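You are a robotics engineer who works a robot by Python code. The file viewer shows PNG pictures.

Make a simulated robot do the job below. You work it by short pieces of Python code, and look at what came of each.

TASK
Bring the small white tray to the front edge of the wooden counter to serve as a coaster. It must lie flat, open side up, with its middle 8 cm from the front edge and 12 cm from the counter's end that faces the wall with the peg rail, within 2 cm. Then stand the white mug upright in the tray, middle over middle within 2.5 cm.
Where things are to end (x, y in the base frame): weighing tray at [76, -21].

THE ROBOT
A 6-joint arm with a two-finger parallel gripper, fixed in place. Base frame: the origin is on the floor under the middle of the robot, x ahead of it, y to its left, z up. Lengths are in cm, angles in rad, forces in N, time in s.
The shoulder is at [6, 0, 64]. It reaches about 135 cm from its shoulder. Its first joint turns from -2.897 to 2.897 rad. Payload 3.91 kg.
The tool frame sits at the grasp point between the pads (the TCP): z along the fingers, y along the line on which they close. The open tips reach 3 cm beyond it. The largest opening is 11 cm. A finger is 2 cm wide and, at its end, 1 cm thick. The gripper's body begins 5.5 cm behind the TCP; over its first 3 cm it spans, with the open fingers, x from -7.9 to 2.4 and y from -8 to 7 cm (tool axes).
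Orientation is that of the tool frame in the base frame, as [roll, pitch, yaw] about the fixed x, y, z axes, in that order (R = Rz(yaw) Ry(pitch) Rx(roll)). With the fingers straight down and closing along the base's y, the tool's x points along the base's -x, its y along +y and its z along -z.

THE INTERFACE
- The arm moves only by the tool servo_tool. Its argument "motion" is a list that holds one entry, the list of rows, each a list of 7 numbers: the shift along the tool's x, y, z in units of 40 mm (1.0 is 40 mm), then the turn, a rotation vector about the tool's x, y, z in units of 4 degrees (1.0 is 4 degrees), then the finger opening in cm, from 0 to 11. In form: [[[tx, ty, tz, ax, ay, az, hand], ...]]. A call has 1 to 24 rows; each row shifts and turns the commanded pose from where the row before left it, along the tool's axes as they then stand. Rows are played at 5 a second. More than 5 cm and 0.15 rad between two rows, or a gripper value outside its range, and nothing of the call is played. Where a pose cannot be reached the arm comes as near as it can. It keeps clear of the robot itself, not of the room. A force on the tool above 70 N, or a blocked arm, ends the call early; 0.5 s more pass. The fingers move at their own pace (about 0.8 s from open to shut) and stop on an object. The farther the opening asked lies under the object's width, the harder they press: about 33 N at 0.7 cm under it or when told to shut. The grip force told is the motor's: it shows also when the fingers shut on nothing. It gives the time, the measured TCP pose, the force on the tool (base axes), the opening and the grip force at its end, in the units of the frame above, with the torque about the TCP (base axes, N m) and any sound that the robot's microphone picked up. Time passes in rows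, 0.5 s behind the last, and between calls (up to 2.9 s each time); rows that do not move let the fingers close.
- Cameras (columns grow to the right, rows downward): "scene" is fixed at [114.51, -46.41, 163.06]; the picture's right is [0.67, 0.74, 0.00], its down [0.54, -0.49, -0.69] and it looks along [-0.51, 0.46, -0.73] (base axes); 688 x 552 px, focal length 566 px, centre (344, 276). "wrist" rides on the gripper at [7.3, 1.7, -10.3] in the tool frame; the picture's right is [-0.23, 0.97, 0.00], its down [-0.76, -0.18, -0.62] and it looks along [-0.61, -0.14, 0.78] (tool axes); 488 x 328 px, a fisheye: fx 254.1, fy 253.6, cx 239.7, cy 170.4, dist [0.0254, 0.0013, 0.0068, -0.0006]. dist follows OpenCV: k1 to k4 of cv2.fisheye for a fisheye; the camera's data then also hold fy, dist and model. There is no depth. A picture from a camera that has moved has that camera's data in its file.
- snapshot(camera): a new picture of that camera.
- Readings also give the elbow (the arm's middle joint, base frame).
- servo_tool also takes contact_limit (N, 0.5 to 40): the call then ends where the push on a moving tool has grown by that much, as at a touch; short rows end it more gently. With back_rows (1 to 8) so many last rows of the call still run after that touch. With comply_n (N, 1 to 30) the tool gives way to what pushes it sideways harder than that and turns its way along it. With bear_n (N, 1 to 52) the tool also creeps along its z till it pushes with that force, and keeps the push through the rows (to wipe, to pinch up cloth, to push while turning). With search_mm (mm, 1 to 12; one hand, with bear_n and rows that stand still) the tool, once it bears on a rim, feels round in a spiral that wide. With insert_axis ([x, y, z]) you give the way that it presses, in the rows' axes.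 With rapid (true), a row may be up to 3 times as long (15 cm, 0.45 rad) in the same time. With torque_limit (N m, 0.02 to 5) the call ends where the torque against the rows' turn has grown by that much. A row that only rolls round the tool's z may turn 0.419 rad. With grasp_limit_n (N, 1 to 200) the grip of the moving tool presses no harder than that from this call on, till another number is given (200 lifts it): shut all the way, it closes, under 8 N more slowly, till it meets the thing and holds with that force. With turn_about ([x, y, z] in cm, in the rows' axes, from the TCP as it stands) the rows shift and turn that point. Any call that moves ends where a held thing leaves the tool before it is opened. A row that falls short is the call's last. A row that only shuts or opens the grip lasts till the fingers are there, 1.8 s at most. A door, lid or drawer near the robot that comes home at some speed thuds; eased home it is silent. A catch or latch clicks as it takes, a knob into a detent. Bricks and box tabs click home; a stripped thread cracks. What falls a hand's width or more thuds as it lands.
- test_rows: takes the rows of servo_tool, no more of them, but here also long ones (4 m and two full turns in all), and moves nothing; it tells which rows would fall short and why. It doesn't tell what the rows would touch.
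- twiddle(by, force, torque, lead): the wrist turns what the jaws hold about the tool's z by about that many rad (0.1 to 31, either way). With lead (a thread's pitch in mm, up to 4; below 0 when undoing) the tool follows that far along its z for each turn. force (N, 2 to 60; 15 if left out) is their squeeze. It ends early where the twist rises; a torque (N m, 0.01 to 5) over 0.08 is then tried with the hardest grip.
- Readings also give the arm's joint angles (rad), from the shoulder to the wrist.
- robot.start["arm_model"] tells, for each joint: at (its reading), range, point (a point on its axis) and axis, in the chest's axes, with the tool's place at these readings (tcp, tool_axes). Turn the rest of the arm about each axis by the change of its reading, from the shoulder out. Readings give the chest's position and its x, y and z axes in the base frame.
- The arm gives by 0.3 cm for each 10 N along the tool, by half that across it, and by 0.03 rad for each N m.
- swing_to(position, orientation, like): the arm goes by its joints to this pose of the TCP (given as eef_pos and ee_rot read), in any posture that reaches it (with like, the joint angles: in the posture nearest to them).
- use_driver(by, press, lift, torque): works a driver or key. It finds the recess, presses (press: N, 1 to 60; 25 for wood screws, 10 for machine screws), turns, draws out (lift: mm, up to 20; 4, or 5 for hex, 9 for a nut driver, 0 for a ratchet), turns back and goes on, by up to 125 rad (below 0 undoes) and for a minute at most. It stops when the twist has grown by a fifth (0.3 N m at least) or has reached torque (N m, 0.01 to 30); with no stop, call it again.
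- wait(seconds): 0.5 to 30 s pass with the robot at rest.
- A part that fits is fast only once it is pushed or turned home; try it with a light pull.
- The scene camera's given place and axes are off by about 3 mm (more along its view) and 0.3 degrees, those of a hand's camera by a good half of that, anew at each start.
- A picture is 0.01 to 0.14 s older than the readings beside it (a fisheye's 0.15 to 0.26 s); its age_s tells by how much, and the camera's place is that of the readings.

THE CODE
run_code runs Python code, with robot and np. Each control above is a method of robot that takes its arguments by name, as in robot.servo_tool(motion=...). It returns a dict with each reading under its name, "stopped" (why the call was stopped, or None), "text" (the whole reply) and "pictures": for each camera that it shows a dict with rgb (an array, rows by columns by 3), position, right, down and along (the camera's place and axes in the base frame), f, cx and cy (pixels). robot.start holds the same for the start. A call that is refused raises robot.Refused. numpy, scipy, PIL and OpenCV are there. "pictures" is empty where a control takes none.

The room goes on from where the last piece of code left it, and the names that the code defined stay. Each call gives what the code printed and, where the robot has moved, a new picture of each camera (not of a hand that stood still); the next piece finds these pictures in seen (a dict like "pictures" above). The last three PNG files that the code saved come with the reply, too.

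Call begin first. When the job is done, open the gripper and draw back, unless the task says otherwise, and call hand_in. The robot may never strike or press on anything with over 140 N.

Request:
begin()

```text
The code runs in /workdir/runs/start0.
time: 0.0
eef_pos: [61.53, 37.44, 116.79]
ee_rot: [-3.139, -0.001, 3.14]
wrist_force: [-0.1, -0.4, 0.3]
ft_torque: [-0.01, -0.02, 0.0]
finger_gap: 11.02
grasp_force: 0.0
joint angles: [-0.595, 0.157, 0.0, 1.206, -0.002, 1.775, 0.595]
elbow: [17.36, 8.06, 121.62]
chest position: [6.19, 0.16, 63.88]
chest axes: [[1.0, -0.0002, -0.0032], [0.0002, 1.0, -0.0015], [0.0032, 0.0015, 1.0]]
at 0 s; pictures: scene, wrist
```

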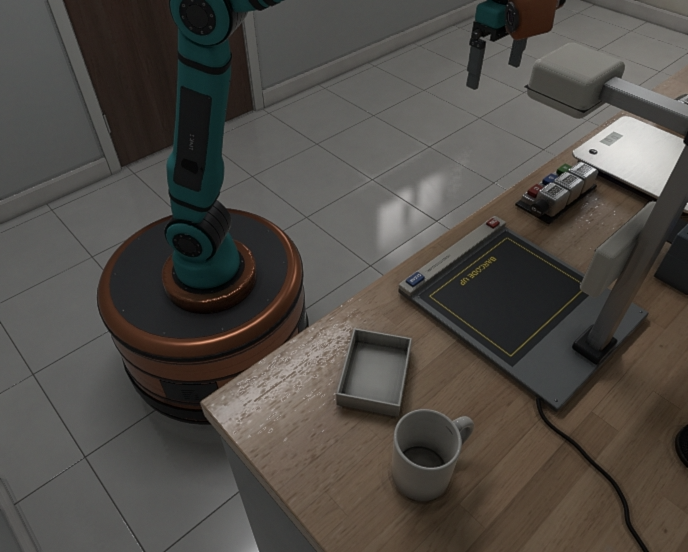

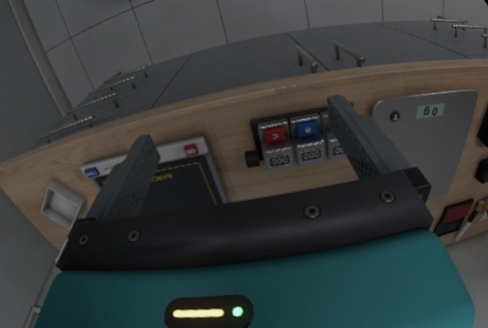

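```python
from PIL import Image
import json
s=robot.start
print(s.keys())
for k,v in s.items():
    if k not in('pictures','text'): print(k,v)
for c,p in s['pictures'].items():
    print(c,{k:v for k,v in p.items() if k!='rgb'})
im=Image.fromarray(s['pictures']['scene']['rgb'])
im.resize((1376,1104),Image.LANCZOS).save('s0.png')
im.crop((300,300,520,520)).resize((1100,1100),Image.LANCZOS).save('s0c.png')
Image.fromarray(s['pictures']['wrist']['rgb']).resize((1464,984),Image.LANCZOS).save('w0.png')
```

```text
dict_keys(['stopped', 'text', 'time', 'eef_pos', 'ee_rot', 'wrist_force', 'ft_torque', 'finger_gap', 'grasp_force', 'joint angles', 'elbow', 'chest position', 'chest axes', 'pictures', 'arm_model'])
stopped None
time 0.0
eef_pos [61.53, 37.44, 116.79]
ee_rot [-3.139, -0.001, 3.14]
wrist_force [-0.1, -0.4, 0.3]
ft_torque [-0.01, -0.02, 0.0]
finger_gap 11.02
grasp_force 0.0
joint angles [-0.595, 0.157, 0.0, 1.206, -0.002, 1.775, 0.595]
elbow [17.36, 8.06, 121.62]
chest position [6.19, 0.16, 63.88]
chest axes [[1.0, -0.0002, -0.0032], [0.0002, 1.0, -0.0015], [0.0032, 0.0015, 1.0]]
arm_model {'at': [-0.59428, 0.15795, 0.0, 1.20567, -0.00087, 1.77587, 0.59446], 'range': [[-2.86234, 2.86234], [-1.46608, 2.05949], [0.0, 0.0], [0.03491, 2.56563], [-2.86234, 2.86234], [-2.00713, 2.00713], [-3.00197, 3.00197]], 'point': [[-0.16, -0.08, -14.93], [-0.21, -0.1, 0.07], [2.05, 1.44, 17.64], [11.11, 7.59, 57.94], [24.49, 16.64, 66.12], [54.64, 37.02, 73.9], [54.68, 37.03, 66.9]], 'axis': [[0.0032, 0.0015, -1.0], [-0.56, 0.8285, -0.0005], [0.0, 0.0, 0.0], [-0.56, 0.8285, -0.0005], [0.8101, 0.5477, 0.2092], [-0.5598, 0.8286, -0.0014], [0.0055, 0.002, -1.0]], 'slides': [False, False, False, False, False, False, False], 'tcp': [54.75, 37.06, 53.4], 'tool_axes': [[-1.0, 0.0003, -0.0055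], [0.0003, 1.0, 0.002], [0.0055, 0.002, -1.0]]}
scene {'position': array([114.51, -46.41, 163.06]), 'right': array([0.6705, 0.7419, 0.    ]), 'down': array([ 0.5385, -0.4867, -0.6879]), 'along': array([-0.5103,  0.4613, -0.7258]), 'f': 565.9, 'cx': 344.0, 'cy': 276.0, 'age_s': 0.051}
wrist {'position': array([ 54.3 ,  39.06, 127.07]), 'right': array([2.277e-01, 9.737e-01, 1.000e-04]), 'down': array([ 0.762 , -0.1783,  0.6224]), 'along': array([ 0.6062, -0.1416, -0.7826]), 'f': 254.1, 'cx': 239.7, 'cy': 170.4, 'fy': 253.6, 'dist': array([ 0.0254,  0.0013,  0.0068, -0.0006]), 'model': 'fisheye', 'age_s': 0.167}
at 0 s; pictures: s0.png, s0c.png, w0.png
```

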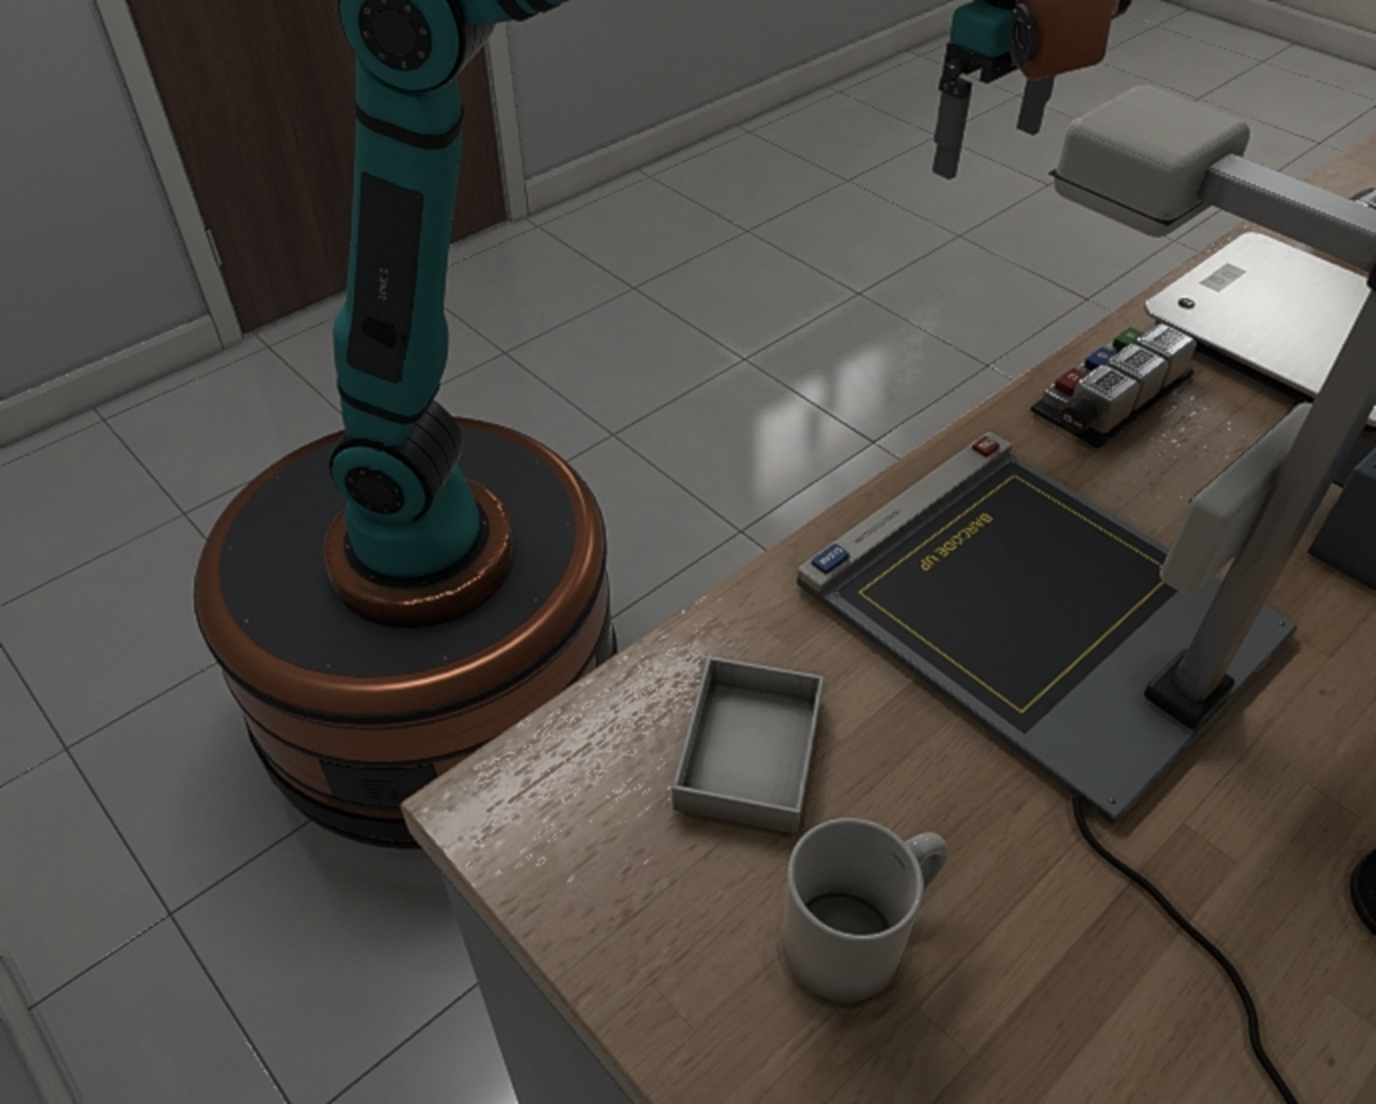

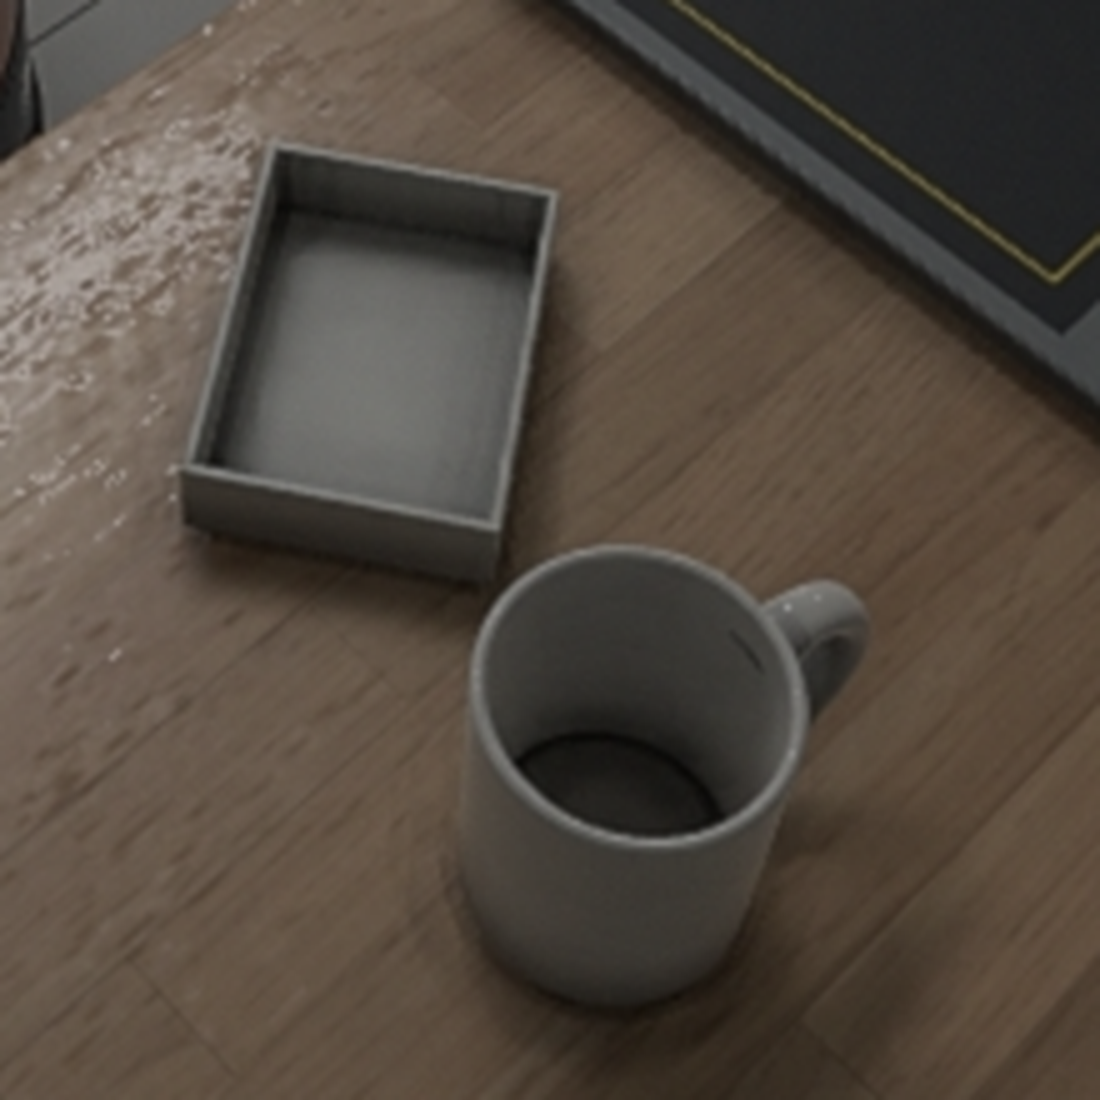

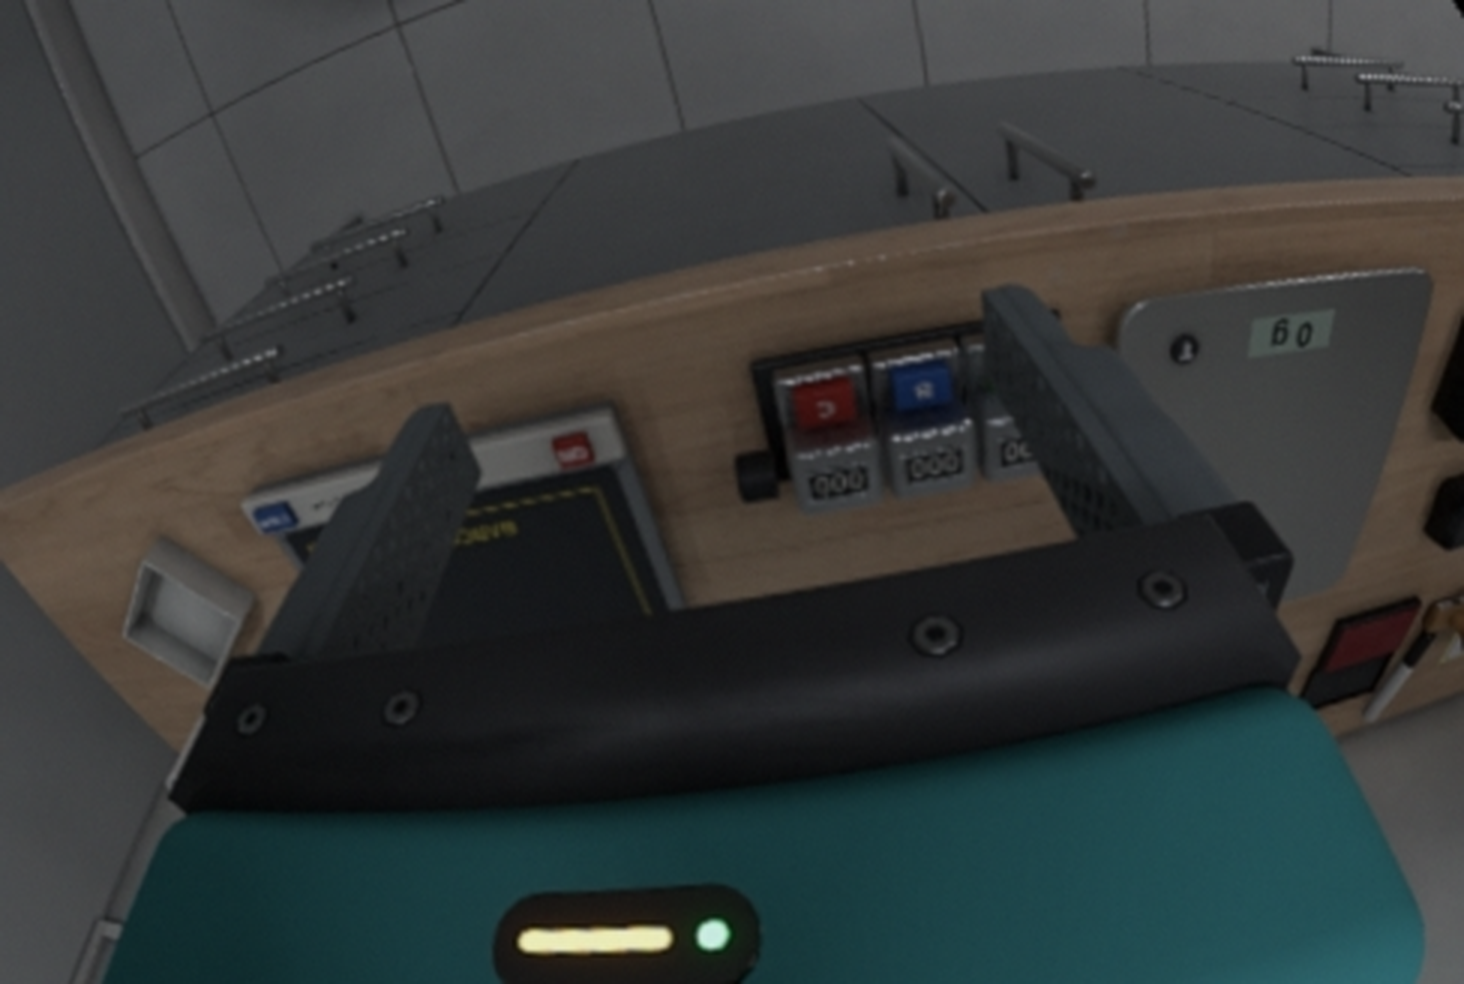

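```python
import cv2
from scipy.spatial.transform import Rotation as Rot
from scipy.optimize import least_squares
np.set_printoptions(precision=2,suppress=True)
def ray(cam,u,v):
    if cam.get('model')=='fisheye':
        K=np.array([[cam['f'],0,cam['cx']],[0,cam['fy'],cam['cy']],[0,0,1.]])
        x=(u-cam['cx'])/cam['f']; y=(v-cam['cy'])/cam['fy']
        td=np.hypot(x,y); th=td; k=cam['dist']
        for i in range(20):
            th=td/(1+k[0]*th**2+k[1]*th**4+k[2]*th**6+k[3]*th**8)
        d=np.array([x/td*np.sin(th),y/td*np.sin(th),np.cos(th)]) if td>1e-9 else np.array([0,0,1.])
    else:
        d=np.array([(u-cam['cx'])/cam['f'],(v-cam['cy'])/cam['f'],1.])
    w=d[0]*np.array(cam['right'])+d[1]*np.array(cam['down'])+d[2]*np.array(cam['along'])
    return np.array(cam['position'],float),w/np.linalg.norm(w)
def proj(cam,P):
    P=np.atleast_2d(np.array(P,float))-cam['position']
    x=P@cam['right'];y=P@cam['down'];z=P@cam['along']
    if cam.get('model')=='fisheye':
        r=np.hypot(x,y);th=np.arctan2(r,z);k=cam['dist']
        td=th*(1+k[0]*th**2+k[1]*th**4+k[2]*th**6+k[3]*th**8)
        return np.c_[cam['cx']+cam['f']*td*x/r,cam['cy']+cam['fy']*td*y/r]
    return np.c_[cam['cx']+cam['f']*x/z,cam['cy']+cam['f']*y/z]
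def onz(cam,u,v,z):
    o,d=ray(cam,u,v);return o+d*(z-o[2])/d[2]
def tri(obs):
    A=np.zeros((3,3));b=np.zeros(3);rs=[]
    for cam,u,v in obs:
        o,d=ray(cam,u,v);M=np.eye(3)-np.outer(d,d);A+=M;b+=M@o;rs.append((o,M))
    P=np.linalg.solve(A,b)
    return P,[round(float(np.linalg.norm(M@(P-o))),2) for o,M in rs]
S0=s['pictures']['scene'];W0=s['pictures']['wrist']
print('blue',tri([(S0,830/2,557/2),(W0,275/3,518/3)]))
print('red',tri([(S0,986/2,445/2),(W0,572/3,449/3)]))
print('scale btn',tri([(S0,1186/2,303/2),(W0,1184/3,349/3)]))
print('yellow corner',tri([(S0,1015/2,476/2),(W0,598/3,489/3)]))
print('tray c',tri([(S0,300+275/5,300+145/5),(W0,150/3,562/3)]))
for z in (86,88,90,92):
    print(z,onz(S0,201,403,z),onz(S0,322,550,z),onz(S0,620,115,z))
```

```text
blue (array([74.24,  5.92, 93.93]), [0.09, 0.09])
red (array([74.22, 26.67, 94.13]), [0.26, 0.26])
scale btn (array([74.7 , 59.71, 94.59]), [0.33, 0.33])
yellow corner (array([77.92, 26.65, 92.78]), [0.2, 0.2])
tray c (array([75.33, -8.54, 93.57]), [0.12, 0.12])
86 [ 65.58 -32.    86.  ] [ 94.45 -32.09  86.  ] [65.59 93.38 86.  ]
88 [ 66.85 -32.37  88.  ] [ 94.97 -32.46  88.  ] [66.86 89.75 88.  ]
90 [ 68.12 -32.75  90.  ] [ 95.49 -32.83  90.  ] [68.13 86.12 90.  ]
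92 [ 69.39 -33.12  92.  ] [ 96.01 -33.2   92.  ] [69.4 82.5 92. ]
at 0 s; pictures: none, as the robot has not moved
```

```python
tc=[(275,145),(557,192),(499,527),(183,467)]
for z in (93,93.5,94):
    P=np.array([onz(S0,300+u/5,300+v/5,z) for u,v in tc]);print(z,P[:,:2].tolist(),P.mean(0),np.linalg.norm(P-np.roll(P,-1,0),axis=1))
for z in (90,90.5,91):
    print(z,onz(S0,300+185/5,300+525/5,z),onz(S0,300+494/5,300+580/5,z))
for z in (99,100,101):
    P=np.array([onz(S0,300+u/5,300+v/5,z) for u,v in [(470,680),(810,715),(620,545),(655,848),(868,610)]]);print(z,P)
print(onz(S0,300+610/5,300+1008/5,90.3))
# scanner: post base
print(onz(S0,594,347,94))
for z in (120,125,130,135):
    print(z,[onz(S0,u,v,z) for u,v in [(527,88),(580,118),(570,43),(624,62),(688,118)]])
```

```text
93 [[74.89460508771103, -8.274690591618416], [82.08112752421343, -3.062767595423459], [89.03956583292326, -12.838487969291819], [81.65016226302046, -18.125830611539993]] [ 81.92 -10.58  93.  ] [ 8.88 12.    9.09 11.94]
93.5 [[75.17732985870938, -8.546852377290563], [82.31256395352963, -3.3721255200921476], [89.22134169766117, -13.07807911995345], [81.88467437932778, -18.327687372805052]] [ 82.15 -10.83  93.5 ] [ 8.81 11.91  9.02 11.86]
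94 [[75.46005462970774, -8.81901416296271], [82.54400038284584, -3.681483444760836], [89.40311756239909, -13.31767027061509], [82.11918649563506, -18.52954413407011]] [ 82.38 -11.09  94.  ] [ 8.75 11.83  8.96 11.77]
90 [ 81.74 -18.17  90.  ] [ 89.06 -12.75  90.  ]
90.5 [ 81.97 -18.36  90.5 ] [ 89.23 -12.99  90.5 ]
91 [ 82.19 -18.55  91.  ] [ 89.41 -13.22  91.  ]
99 [[ 93.71 -19.32  99.  ]
 [ 99.92 -13.83  99.  ]
 [ 93.65 -13.8   99.  ]
 [ 99.65 -19.16  99.  ]
 [ 99.06 -10.55  99.  ]]
100 [[ 94.04 -19.74 100.  ]
 [100.15 -14.34 100.  ]
 [ 93.98 -14.31 100.  ]
 [ 99.88 -19.59 100.  ]
 [ 99.3  -11.11 100.  ]]
101 [[ 94.36 -20.16 101.  ]
 [100.37 -14.85 101.  ]
 [ 94.3  -14.82 101.  ]
 [100.11 -20.01 101.  ]
 [ 99.54 -11.67 101.  ]]
[ 99.73 -19.52  90.3 ]
[102.05  15.5   94.  ]
120 [array([ 73.61,  28.31, 120.  ]), array([ 83.77,  26.73, 120.  ]), array([ 69.34,  46.8 , 120.  ]), array([ 79.17,  47.21, 120.  ]), array([ 94.09,  38.15, 120.  ])]
125 [array([ 78.36,  19.63, 125.  ]), array([ 87.34,  18.24, 125.  ]), array([ 74.59,  35.97, 125.  ]), array([ 83.27,  36.34, 125.  ]), array([ 96.46,  28.33, 125.  ])]
130 [array([ 83.11,  10.96, 130.  ]), array([ 90.91,   9.74, 130.  ]), array([ 79.83,  25.15, 130.  ]), array([ 87.38,  25.47, 130.  ]), array([ 98.83,  18.51, 130.  ])]
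135 [array([ 87.85,   2.28, 135.  ]), array([ 94.48,   1.25, 135.  ]), array([ 85.08,  14.33, 135.  ]), array([ 91.48,  14.6 , 135.  ]), array([101.21,   8.7 , 135.  ])]
at 0 s; pictures: none, as the robot has not moved
```

```python
print('wall',onz(S0,0,480,0),onz(S0,40,550,0))
state={'r':s}
def Rm(rpy): return Rot.from_euler('xyz',rpy).as_matrix()
def pose():
    r=state['r'];return np.array(r['eef_pos'],float),Rm(r['ee_rot'])
def Rdown(yaw_deg):
    # yaw 0: tool x along -X, y along +Y
    return Rot.from_euler('z',yaw_deg,degrees=True).as_matrix()@np.diag([-1.,1,-1])
def plan(p1,R1=None,g=11,step=2.5,astep=0.1,p0=None,R0=None,ease=True):
    if p0 is None: p0,R0=pose()
    if R1 is None: R1=R0
    p1=np.array(p1,float)
    rv=Rot.from_matrix(R0.T@R1).as_rotvec()
    n=int(max(1,np.ceil(np.linalg.norm(p1-p0)/step),np.ceil(np.linalg.norm(rv)/astep)))
    w=np.ones(n)
    if ease and n>=2:
        w=np.r_[0.35,0.75,np.ones(max(n-2,0)),0.75,0.35] 
    t=np.r_[0,np.cumsum(w)/w.sum()]
    rows=[]
    for a,b in zip(t[:-1],t[1:]):
        Ra=R0@Rot.from_rotvec(rv*a).as_matrix()
        d=Ra.T@((p1-p0)*(b-a))/4
        rows.append([*map(float,d),*map(float,np.degrees(rv*(b-a))/4),float(g)])
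    return rows
def show(r):
    print('t',r['time'],'pos',r['eef_pos'],'rot',r['ee_rot'],'F',r['wrist_force'],'T',r['ft_torque'],'gap',r['finger_gap'],'grip',r['grasp_force'],'stop',r['stopped'])
    for l in r['text'].split('\n'):
        if 'sound' in l.lower() or 'heard' in l.lower(): print(l)
def play(rows,**kw):
    for i in range(0,len(rows),24):
        r=robot.servo_tool(motion=[rows[i:i+24]],**kw);state['r']=r
        if r['stopped']: break
    show(r);return r
def go(p1,R1=None,g=11,step=2.5,astep=0.1,ease=True,**kw):
    return play(plan(p1,R1,g,step,astep,ease=ease),**kw)
def snap(c):
    r=robot.snapshot(camera=c);return r['pictures'][c]
def save(cam,name,box=None,k=3,gain=1.0):
    a=np.clip(cam['rgb'].astype(float)*gain,0,255).astype(np.uint8)
    im=Image.fromarray(a)
    if box: im=im.crop(box)
    im.resize((im.width*k,im.height*k),Image.BICUBIC).save(name)
r=go([60,-15,118],Rdown(0),step=3)
print(r['text'])
W1=snap('wrist');save(W1,'w1.png',gain=1.4)
```

```text
wall [ -6.68 -74.06   0.  ] [ 20.61 -73.04   0.  ]
t 5.4 pos [60.32, -15.07, 117.76] rot [-3.141, -0.001, 3.14] F [0.7, 0.3, 0.1] T [-0.01, 0.02, 0.0] gap 11.02 grip 0.0 stop None
time: 5.4
eef_pos: [60.32, -15.07, 117.76]
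ee_rot: [-3.141, -0.001, 3.14]
wrist_force: [0.7, 0.3, 0.1]
ft_torque: [-0.01, 0.02, 0.0]
finger_gap: 11.02
grasp_force: 0.0
joint angles: [0.272, -0.024, 0.0, 1.4, -0.002, 1.765, -0.271]
elbow: [9.08, -0.99, 123.24]
joints allow a turn about the tool's z of: [3.142, -2.618]
chest position: [6.15, -0.01, 63.9]
chest axes: [[1.0, 0.0, -0.0028], [0.0, 1.0, 0.0005], [0.0028, -0.0005, 1.0]]
at 5 s; pictures: scene, wrist, w1.png
```

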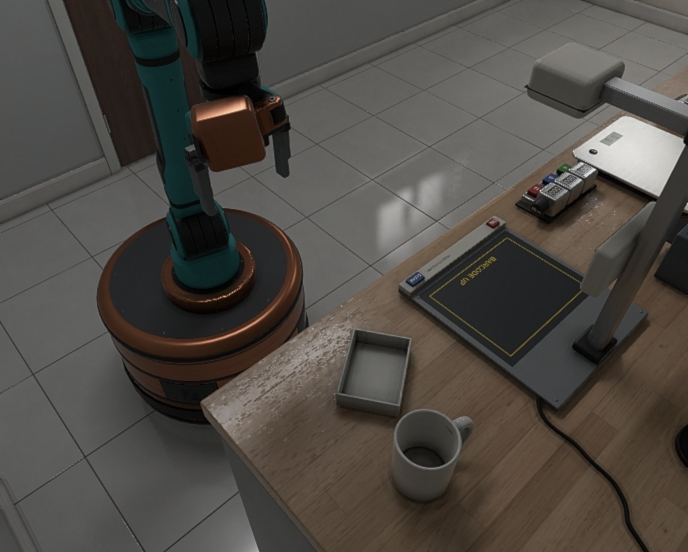

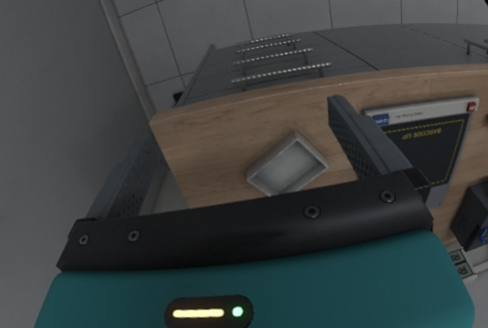

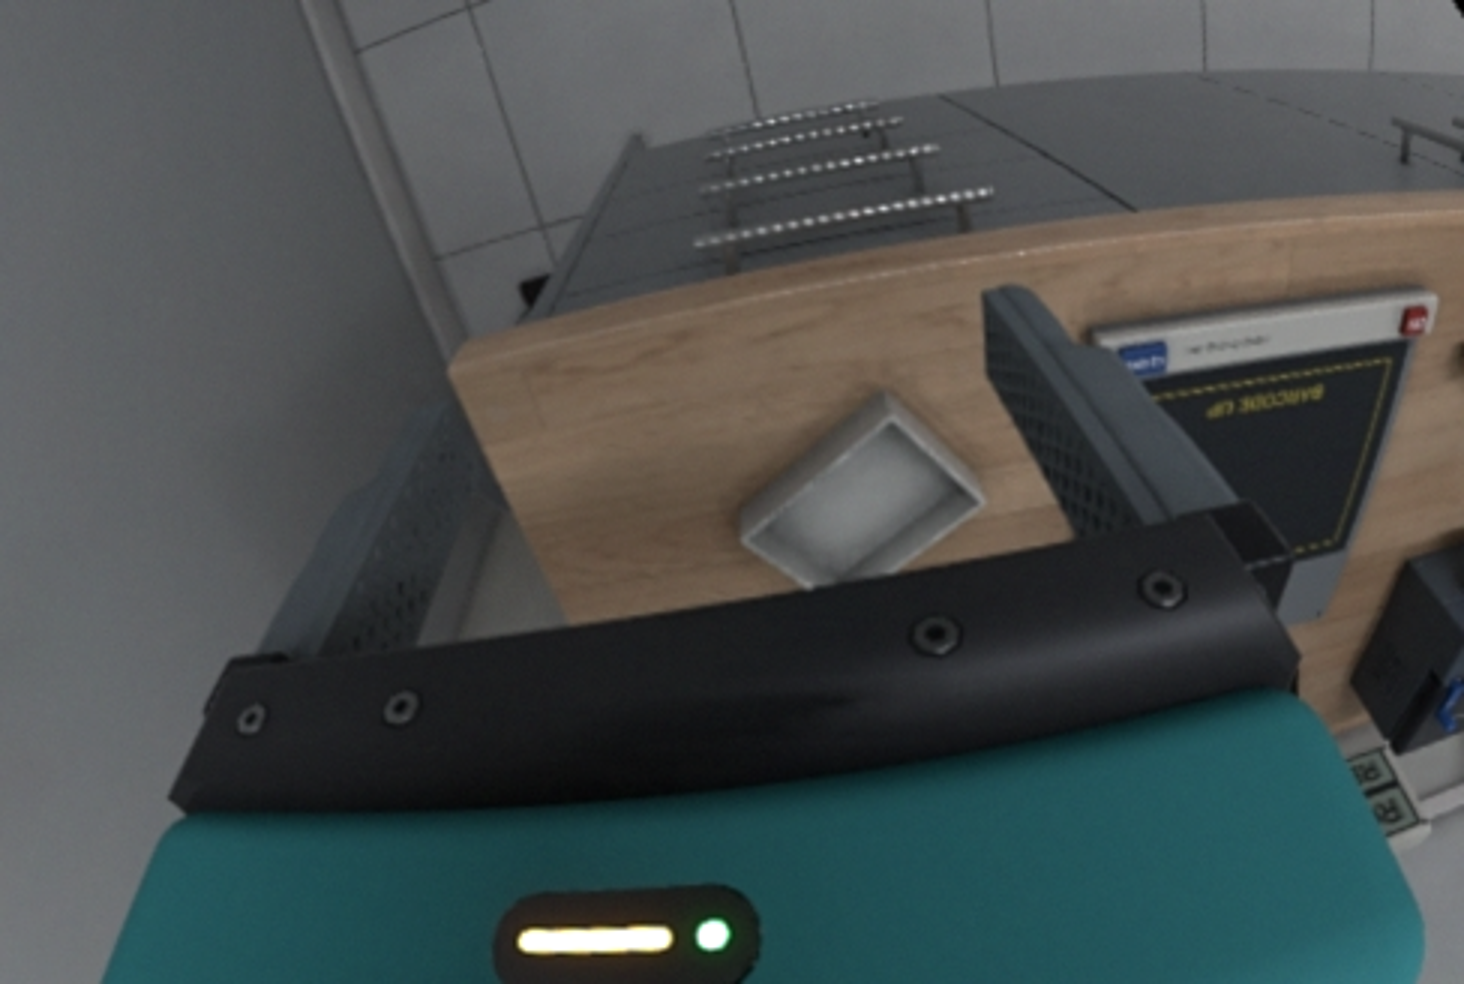

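```python
print('corner',tri([(S0,201.5,403),(W1,451/3,372/3)]))
print('tray',tri([(S0,355,329),(W1,889/3,416/3)]),tri([(S0,300+557/5,300+192/5),(W1,986/3,501/3)]),tri([(S0,300+183/5,300+467/5),(W1,741/3,540/3)]))
r=go([78,-14,108],Rdown(0))
W2=snap('wrist');save(W2,'w2.png',gain=1.4)
r=go([91,-18,112],Rdown(0))
W3=snap('wrist');save(W3,'w3.png',gain=1.4)
```

```text
corner (array([ 68.51, -32.84,  90.59]), [0.05, 0.05])
tray (array([75.32, -9.08, 93.84]), [0.33, 0.33]) (array([82.44, -3.87, 93.79]), [0.28, 0.28]) (array([ 81.96, -18.69,  93.82]), [0.24, 0.24])
t 8.2 pos [77.6, -13.9, 108.12] rot [-3.141, -0.001, 3.14] F [-0.3, -0.9, -0.3] T [0.0, -0.01, 0.03] gap 11.02 grip 0.1 stop None
t 10.4 pos [91.04, -18.06, 111.96] rot [3.134, 0.003, -3.134] F [0.2, 0.4, -0.2] T [0.01, 0.04, 0.03] gap 11.02 grip 0.0 stop None
at 10 s; pictures: scene, wrist, w2.png, w3.png
```

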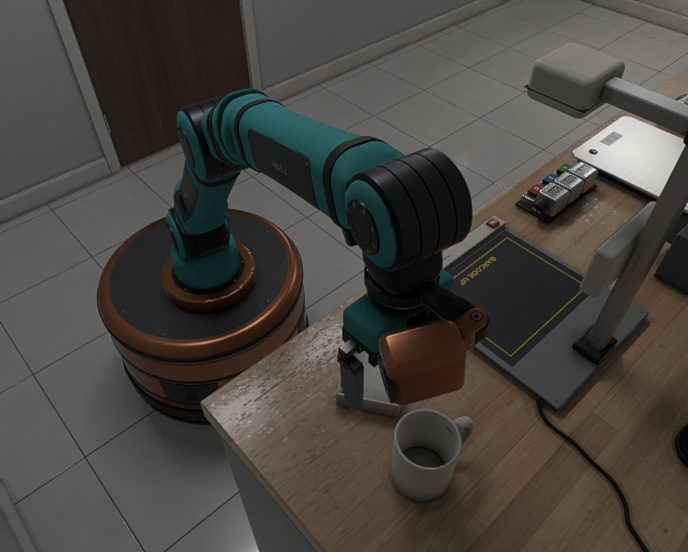

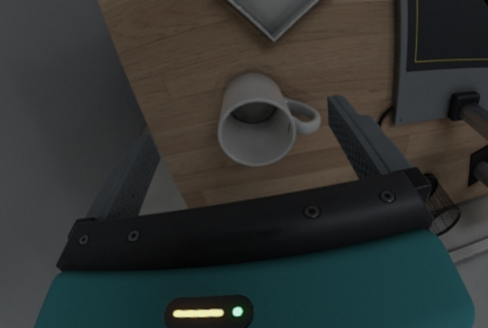

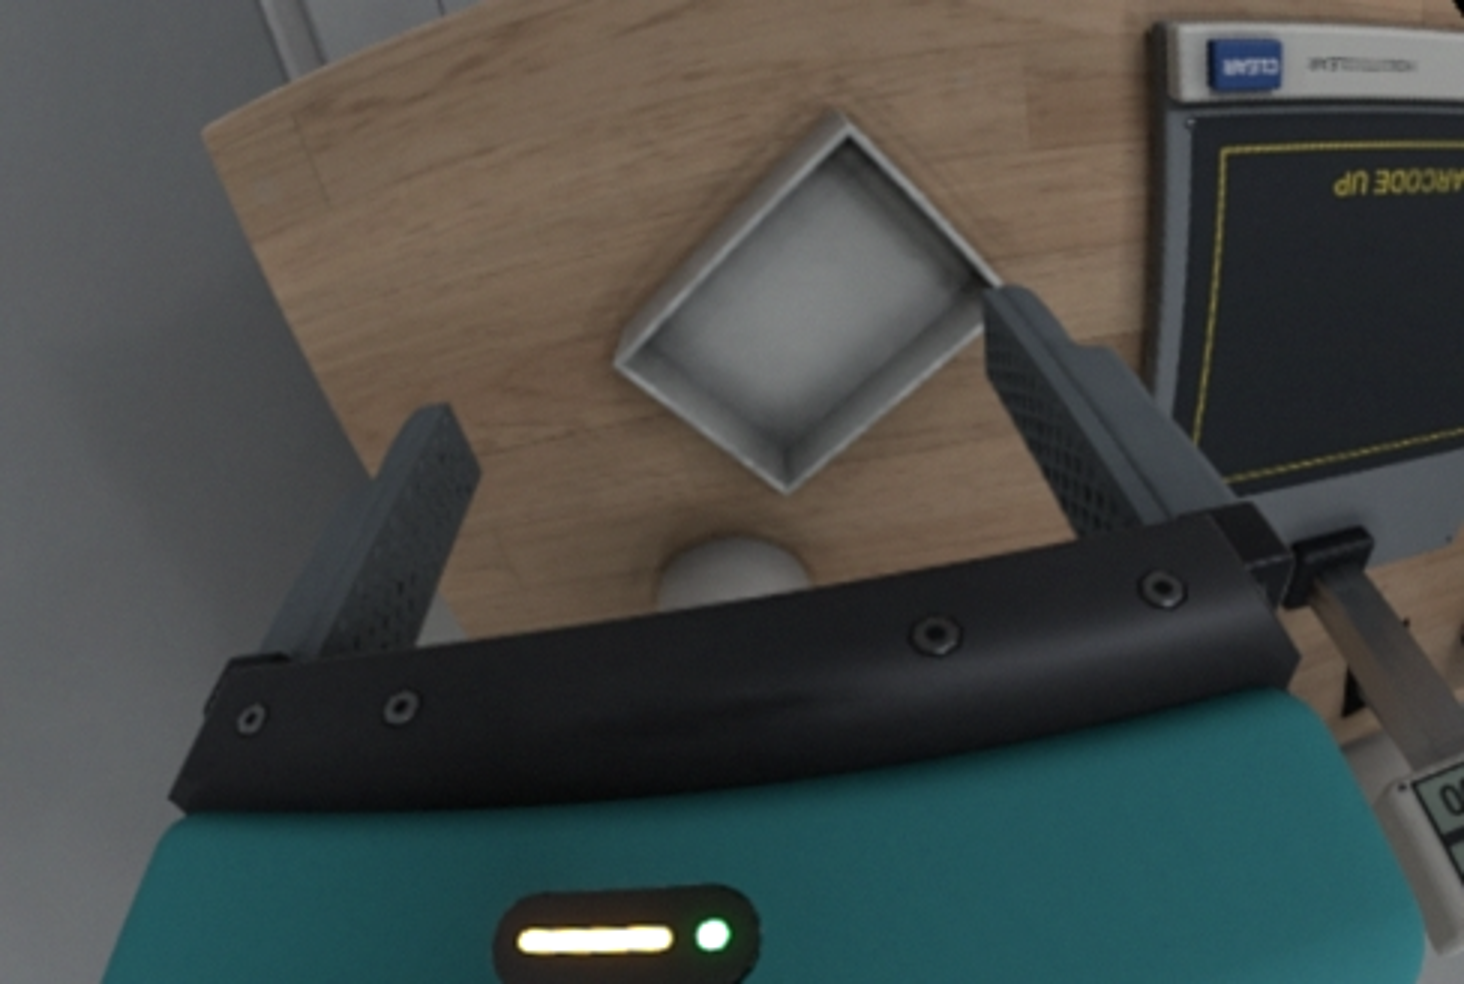

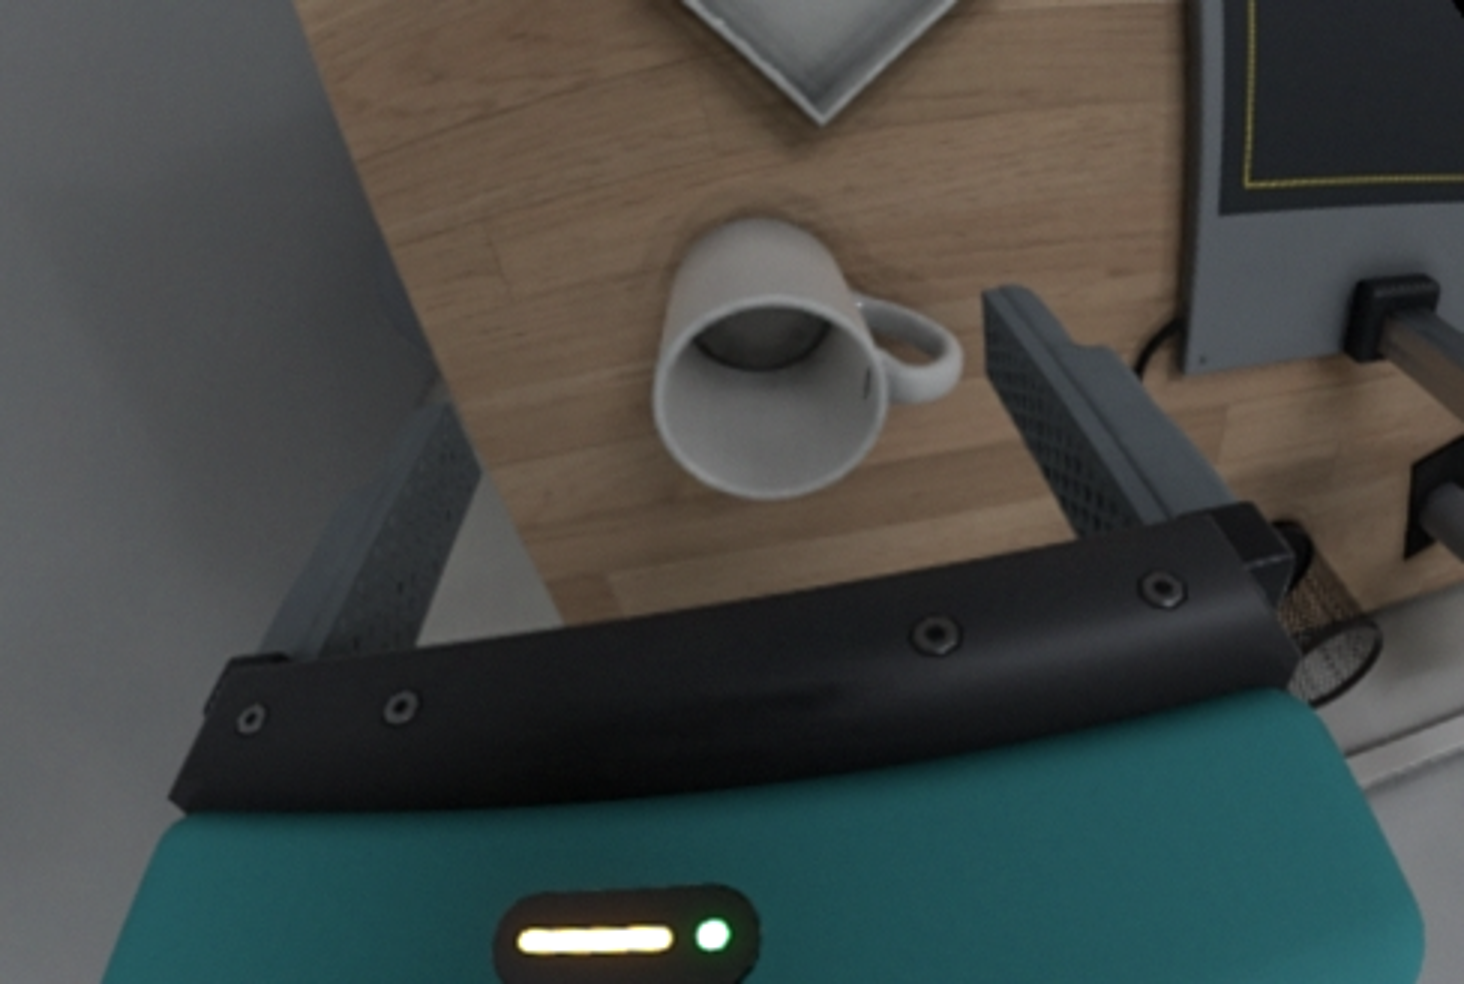

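```python
def px(u,v,k=3,x0=0,y0=0): return (x0+(u+0.5)/k-0.5,y0+(v+0.5)/k-0.5)
save(W3,'a.png',box=(205,60,335,180),k=9,gain=1.6)
save(W2,'b.png',box=(195,25,345,175),k=8,gain=1.5)
save(S0,'c.png',box=(380,395,490,510),k=9,gain=1.6)
```

```text
at 10 s; pictures: a.png, b.png, c.png
```

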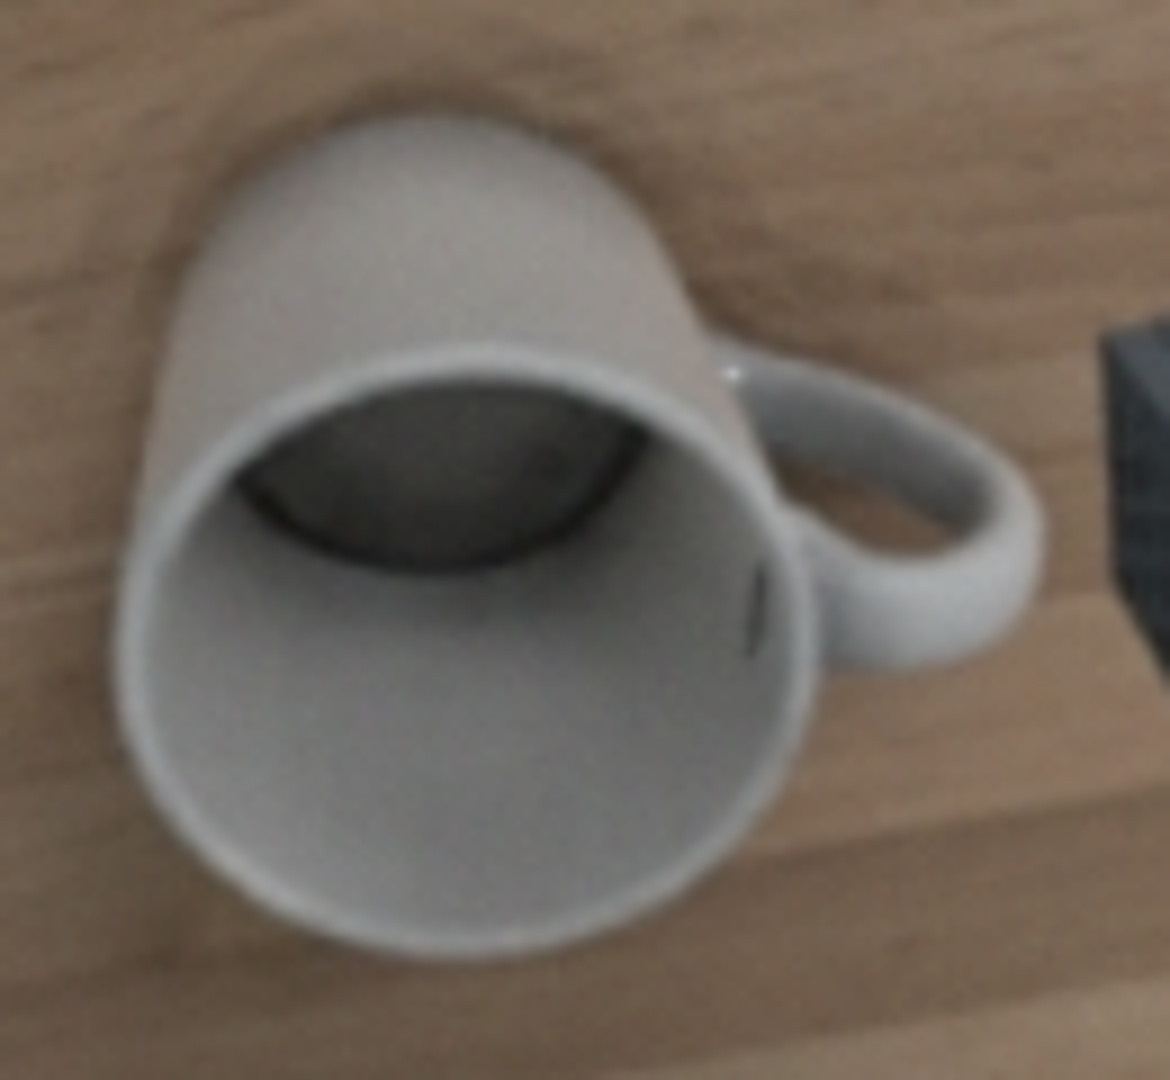

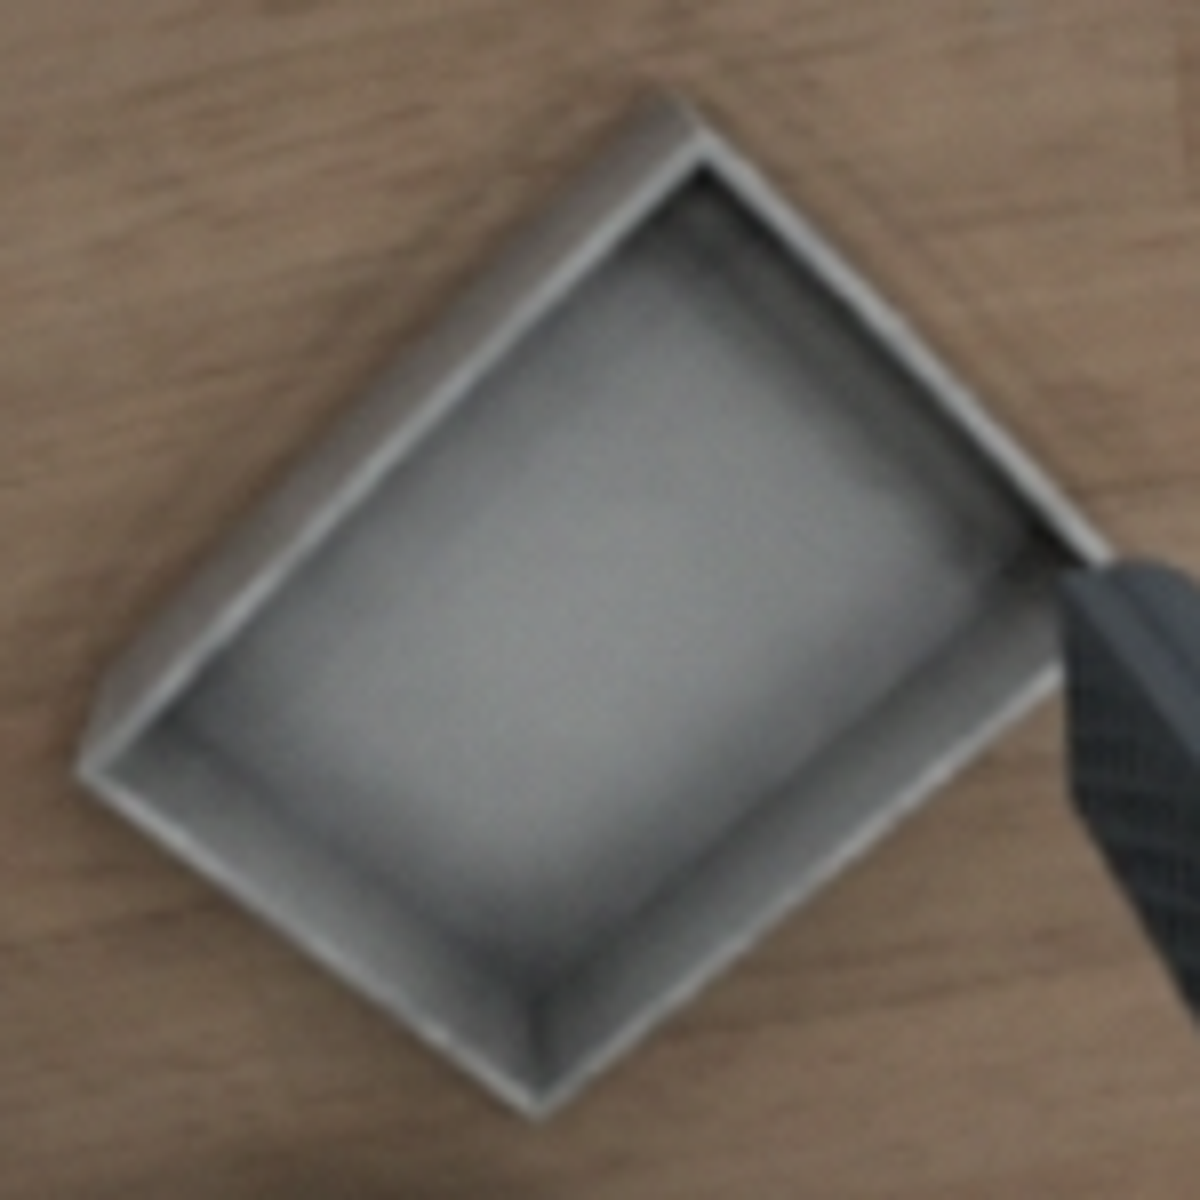

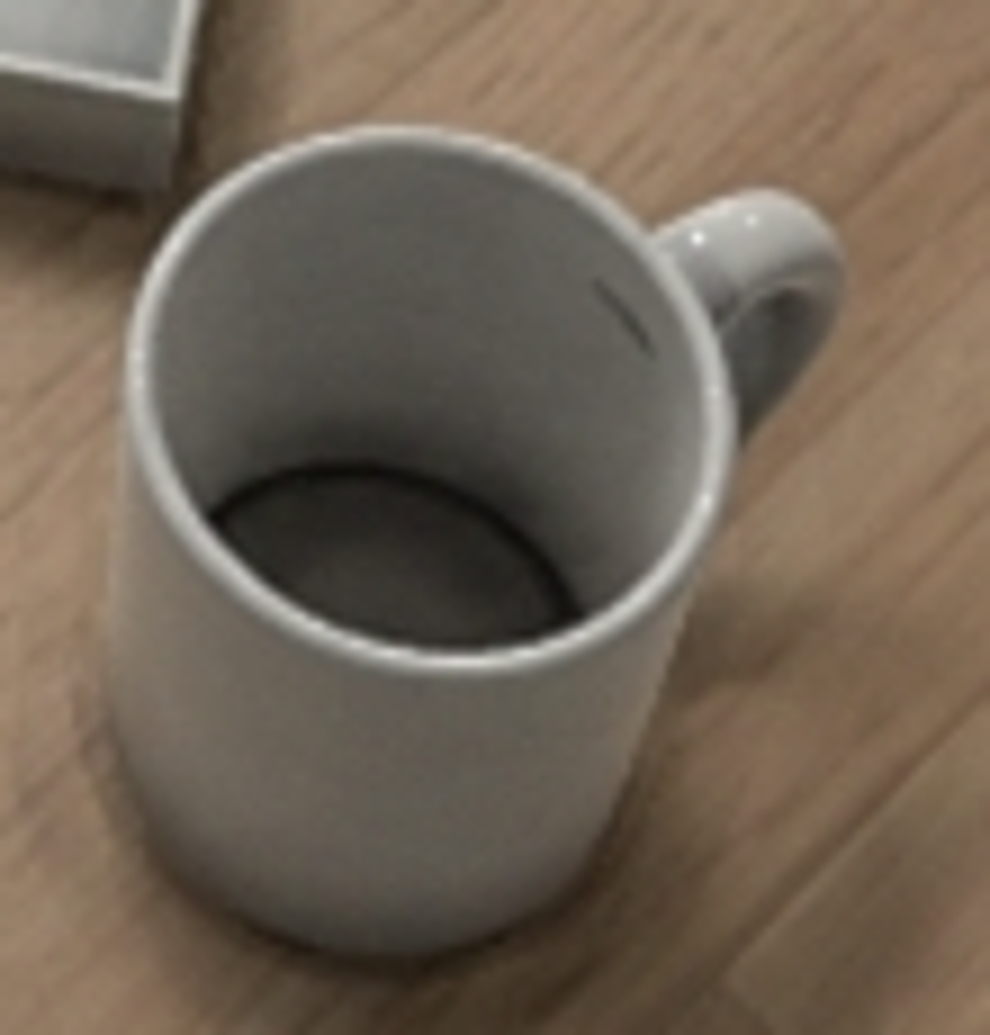

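```python
rimW=[px(u,v,9,205,60) for u,v in [(112,660),(135,545),(230,425),(350,360),(480,340),(620,368),(740,450),(805,560),(820,640),(795,745),(700,870),(590,935),(465,960),(340,940),(220,875),(140,770)]]
rimS=[px(u,v,9,380,395) for u,v in [(126,370),(150,265),(240,165),(390,124),(540,155),(660,245),(725,350),(736,430),(705,550),(610,640),(465,678),(330,650),(210,570),(145,470)]]
def circfit(pts):
    A=np.c_[2*pts[:,0],2*pts[:,1],np.ones(len(pts))];b=(pts[:,:2]**2).sum(1)
    c=np.linalg.lstsq(A,b,rcond=None)[0];r=np.sqrt(c[2]+c[0]**2+c[1]**2)
    return c[:2],round(r,3),round(np.std(np.linalg.norm(pts[:,:2]-c[:2],axis=1)),3)
for z in (99,99.5,100,100.5,101):
    print(z,circfit(np.array([onz(W3,u,v,z) for u,v in rimW])),circfit(np.array([onz(S0,u,v,z) for u,v in rimS])))
botW=[px(u,v,9,205,60) for u,v in [(200,265),(250,185),(340,128),(435,110),(530,130),(610,180),(655,245)]]
botS=[px(u,v,9,380,395) for u,v in [(125,750),(165,850),(260,925),(385,958),(500,925),(580,860),(625,775)]]
for z in (90,90.5,91,91.5):
    print('bot',z,circfit(np.array([onz(W3,u,v,z) for u,v in botW])),circfit(np.array([onz(S0,u,v,z) for u,v in botS])))
A=px(703,143,8,195,25);C=px(538,1108,8,195,25);D=px(88,771,8,195,25)
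print(tri([(W2,*A),(W1,*px(889,418)),(S0,*px(277,147,5,300,300))]))
print(tri([(W2,*C),(W3,*px(822,120)),(S0,*px(497,524,5,300,300))]),tri([(W2,*C),(W3,*px(822,120))]))
print(tri([(W2,*D),(W1,*px(744,540)),(S0,*px(186,465,5,300,300))]))
for z in (93,93.5,94):
    a,c,d=[onz(W2,*q,z) for q in (A,C,D)]
    print(z,a,c,d,(a+c)/2,np.linalg.norm(a-d),np.linalg.norm(c-d),np.degrees(np.arctan2(*(d-a)[1::-1])),np.degrees(np.arctan2(*(c-d)[1::-1])))
print('handle',tri([(W3,*px(1040,540,9,205,60)),(S0,*px(830,245,9,380,395))]), tri([(W3,*px(758,610,9,205,60)),(S0,*px(625,318,9,380,395))]))
print('corner',tri([(S0,201.5,403),(W1,*px(451,372)),(W2,*px(203,135))]))
```

```text
99 (array([ 97.6 , -17.58]), np.float64(4.213), np.float64(0.035)) (array([ 96.62, -16.46]), np.float64(4.112), np.float64(0.029))
99.5 (array([ 97.31, -17.56]), np.float64(4.122), np.float64(0.034)) (array([ 96.76, -16.7 ]), np.float64(4.08), np.float64(0.029))
100 (array([ 97.01, -17.53]), np.float64(4.032), np.float64(0.033)) (array([ 96.9 , -16.93]), np.float64(4.048), np.float64(0.029))
100.5 (array([ 96.71, -17.51]), np.float64(3.942), np.float64(0.032)) (array([ 97.04, -17.16]), np.float64(4.016), np.float64(0.029))
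101 (array([ 96.42, -17.48]), np.float64(3.851), np.float64(0.032)) (array([ 97.18, -17.4 ]), np.float64(3.984), np.float64(0.029))
bot 90 (array([ 97.1 , -17.47]), np.float64(3.68), np.float64(0.01)) (array([ 96.87, -16.7 ]), np.float64(3.788), np.float64(0.062))
bot 90.5 (array([ 96.89, -17.45]), np.float64(3.623), np.float64(0.01)) (array([ 96.99, -16.9 ]), np.float64(3.762), np.float64(0.062))
bot 91 (array([ 96.69, -17.44]), np.float64(3.566), np.float64(0.009)) (array([ 97.11, -17.11]), np.float64(3.736), np.float64(0.061))
bot 91.5 (array([ 96.48, -17.42]), np.float64(3.509), np.float64(0.009)) (array([ 97.24, -17.31]), np.float64(3.71), np.float64(0.061))
(array([75.3 , -9.18, 93.89]), [0.12, 0.29, 0.41])
(array([ 89.06, -13.59,  93.8 ]), [0.33, 0.11, 0.38]) (array([ 89.17, -13.75,  93.36]), [0.12, 0.12])
(array([ 81.84, -18.62,  93.83]), [0.13, 0.16, 0.29])
93 [75.39 -9.16 93.  ] [ 89.39 -13.88  93.  ] [ 82.14 -18.94  93.  ] [ 82.39 -11.52  93.  ] 11.873427421969085 8.841160759782106 -55.39235305112952 34.84733855879272
93.5 [75.29 -9.22 93.5 ] [ 89.02 -13.85  93.5 ] [ 81.9 -18.8  93.5] [ 82.15 -11.54  93.5 ] 11.639145112932606 8.666710073914265 -55.39235305112948 34.84733855879276
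94 [75.19 -9.28 94.  ] [ 88.64 -13.82  94.  ] [ 81.67 -18.67  94.  ] [ 81.92 -11.55  94.  ] 11.404862803896116 8.492259388046431 -55.39235305112949 34.84733855879271
handle (array([98.39, -9.94, 97.16]), [0.25, 0.25]) (array([ 97.63, -13.88,  98.97]), [0.22, 0.22])
corner (array([ 68.45, -32.87,  90.57]), [0.1, 0.07, 0.04])
at 10 s; pictures: none, as the robot has not moved
```

```python
mug=np.array([96.95,-17.5]);ha=np.radians(79);hd=np.array([np.cos(ha),np.sin(ha),0]);hn=np.array([-np.sin(ha),np.cos(ha),0])
def onplane(cam,u,v,P0,n):
    o,d=ray(cam,u,v);return o+d*((P0-o)@n)/(d@n)
for off in (0.3,0.6):
    print('off',off)
    for u,v in [(712,335),(800,356),(900,395),(980,445),(1030,495),(1045,545)]:
        P=onplane(W3,*px(u,v,9,205,60),np.r_[mug,0]+hn*off,hn);print('  r %.2f h %.2f'%((P-np.r_[mug,0])@hd,P[2]-90.4))
for tgt,yaw in [([81.6,-10.7,104],-55.2),([81.6,-10.7,94.2],-55.2),([76.4,-20.9,94.2],-85),([96.95,-17.5,97.5],-101)]:
    p0,R0=pose();R1=Rdown(yaw)
    row=[*(R0.T@(np.array(tgt)-p0)/4),*(np.degrees(Rot.from_matrix(R0.T@R1).as_rotvec())/4),11]
    print(robot.test_rows(motion=[[list(map(float,row))]])['text'])
```

```text
off 0.3
  r 4.17 h 0.46
  r 5.35 h 1.26
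  r 6.52 h 2.66
  r 7.26 h 4.31
  r 7.55 h 5.83
  r 7.35 h 7.24
off 0.6
  r 4.04 h 1.19
  r 5.19 h 1.98
  r 6.33 h 3.34
  r 7.06 h 4.95
  r 7.33 h 6.44
  r 7.14 h 7.82
every row is in reach
every row is in reach
every row is in reach
every row is in reach
at 10 s; pictures: scene, wrist
```

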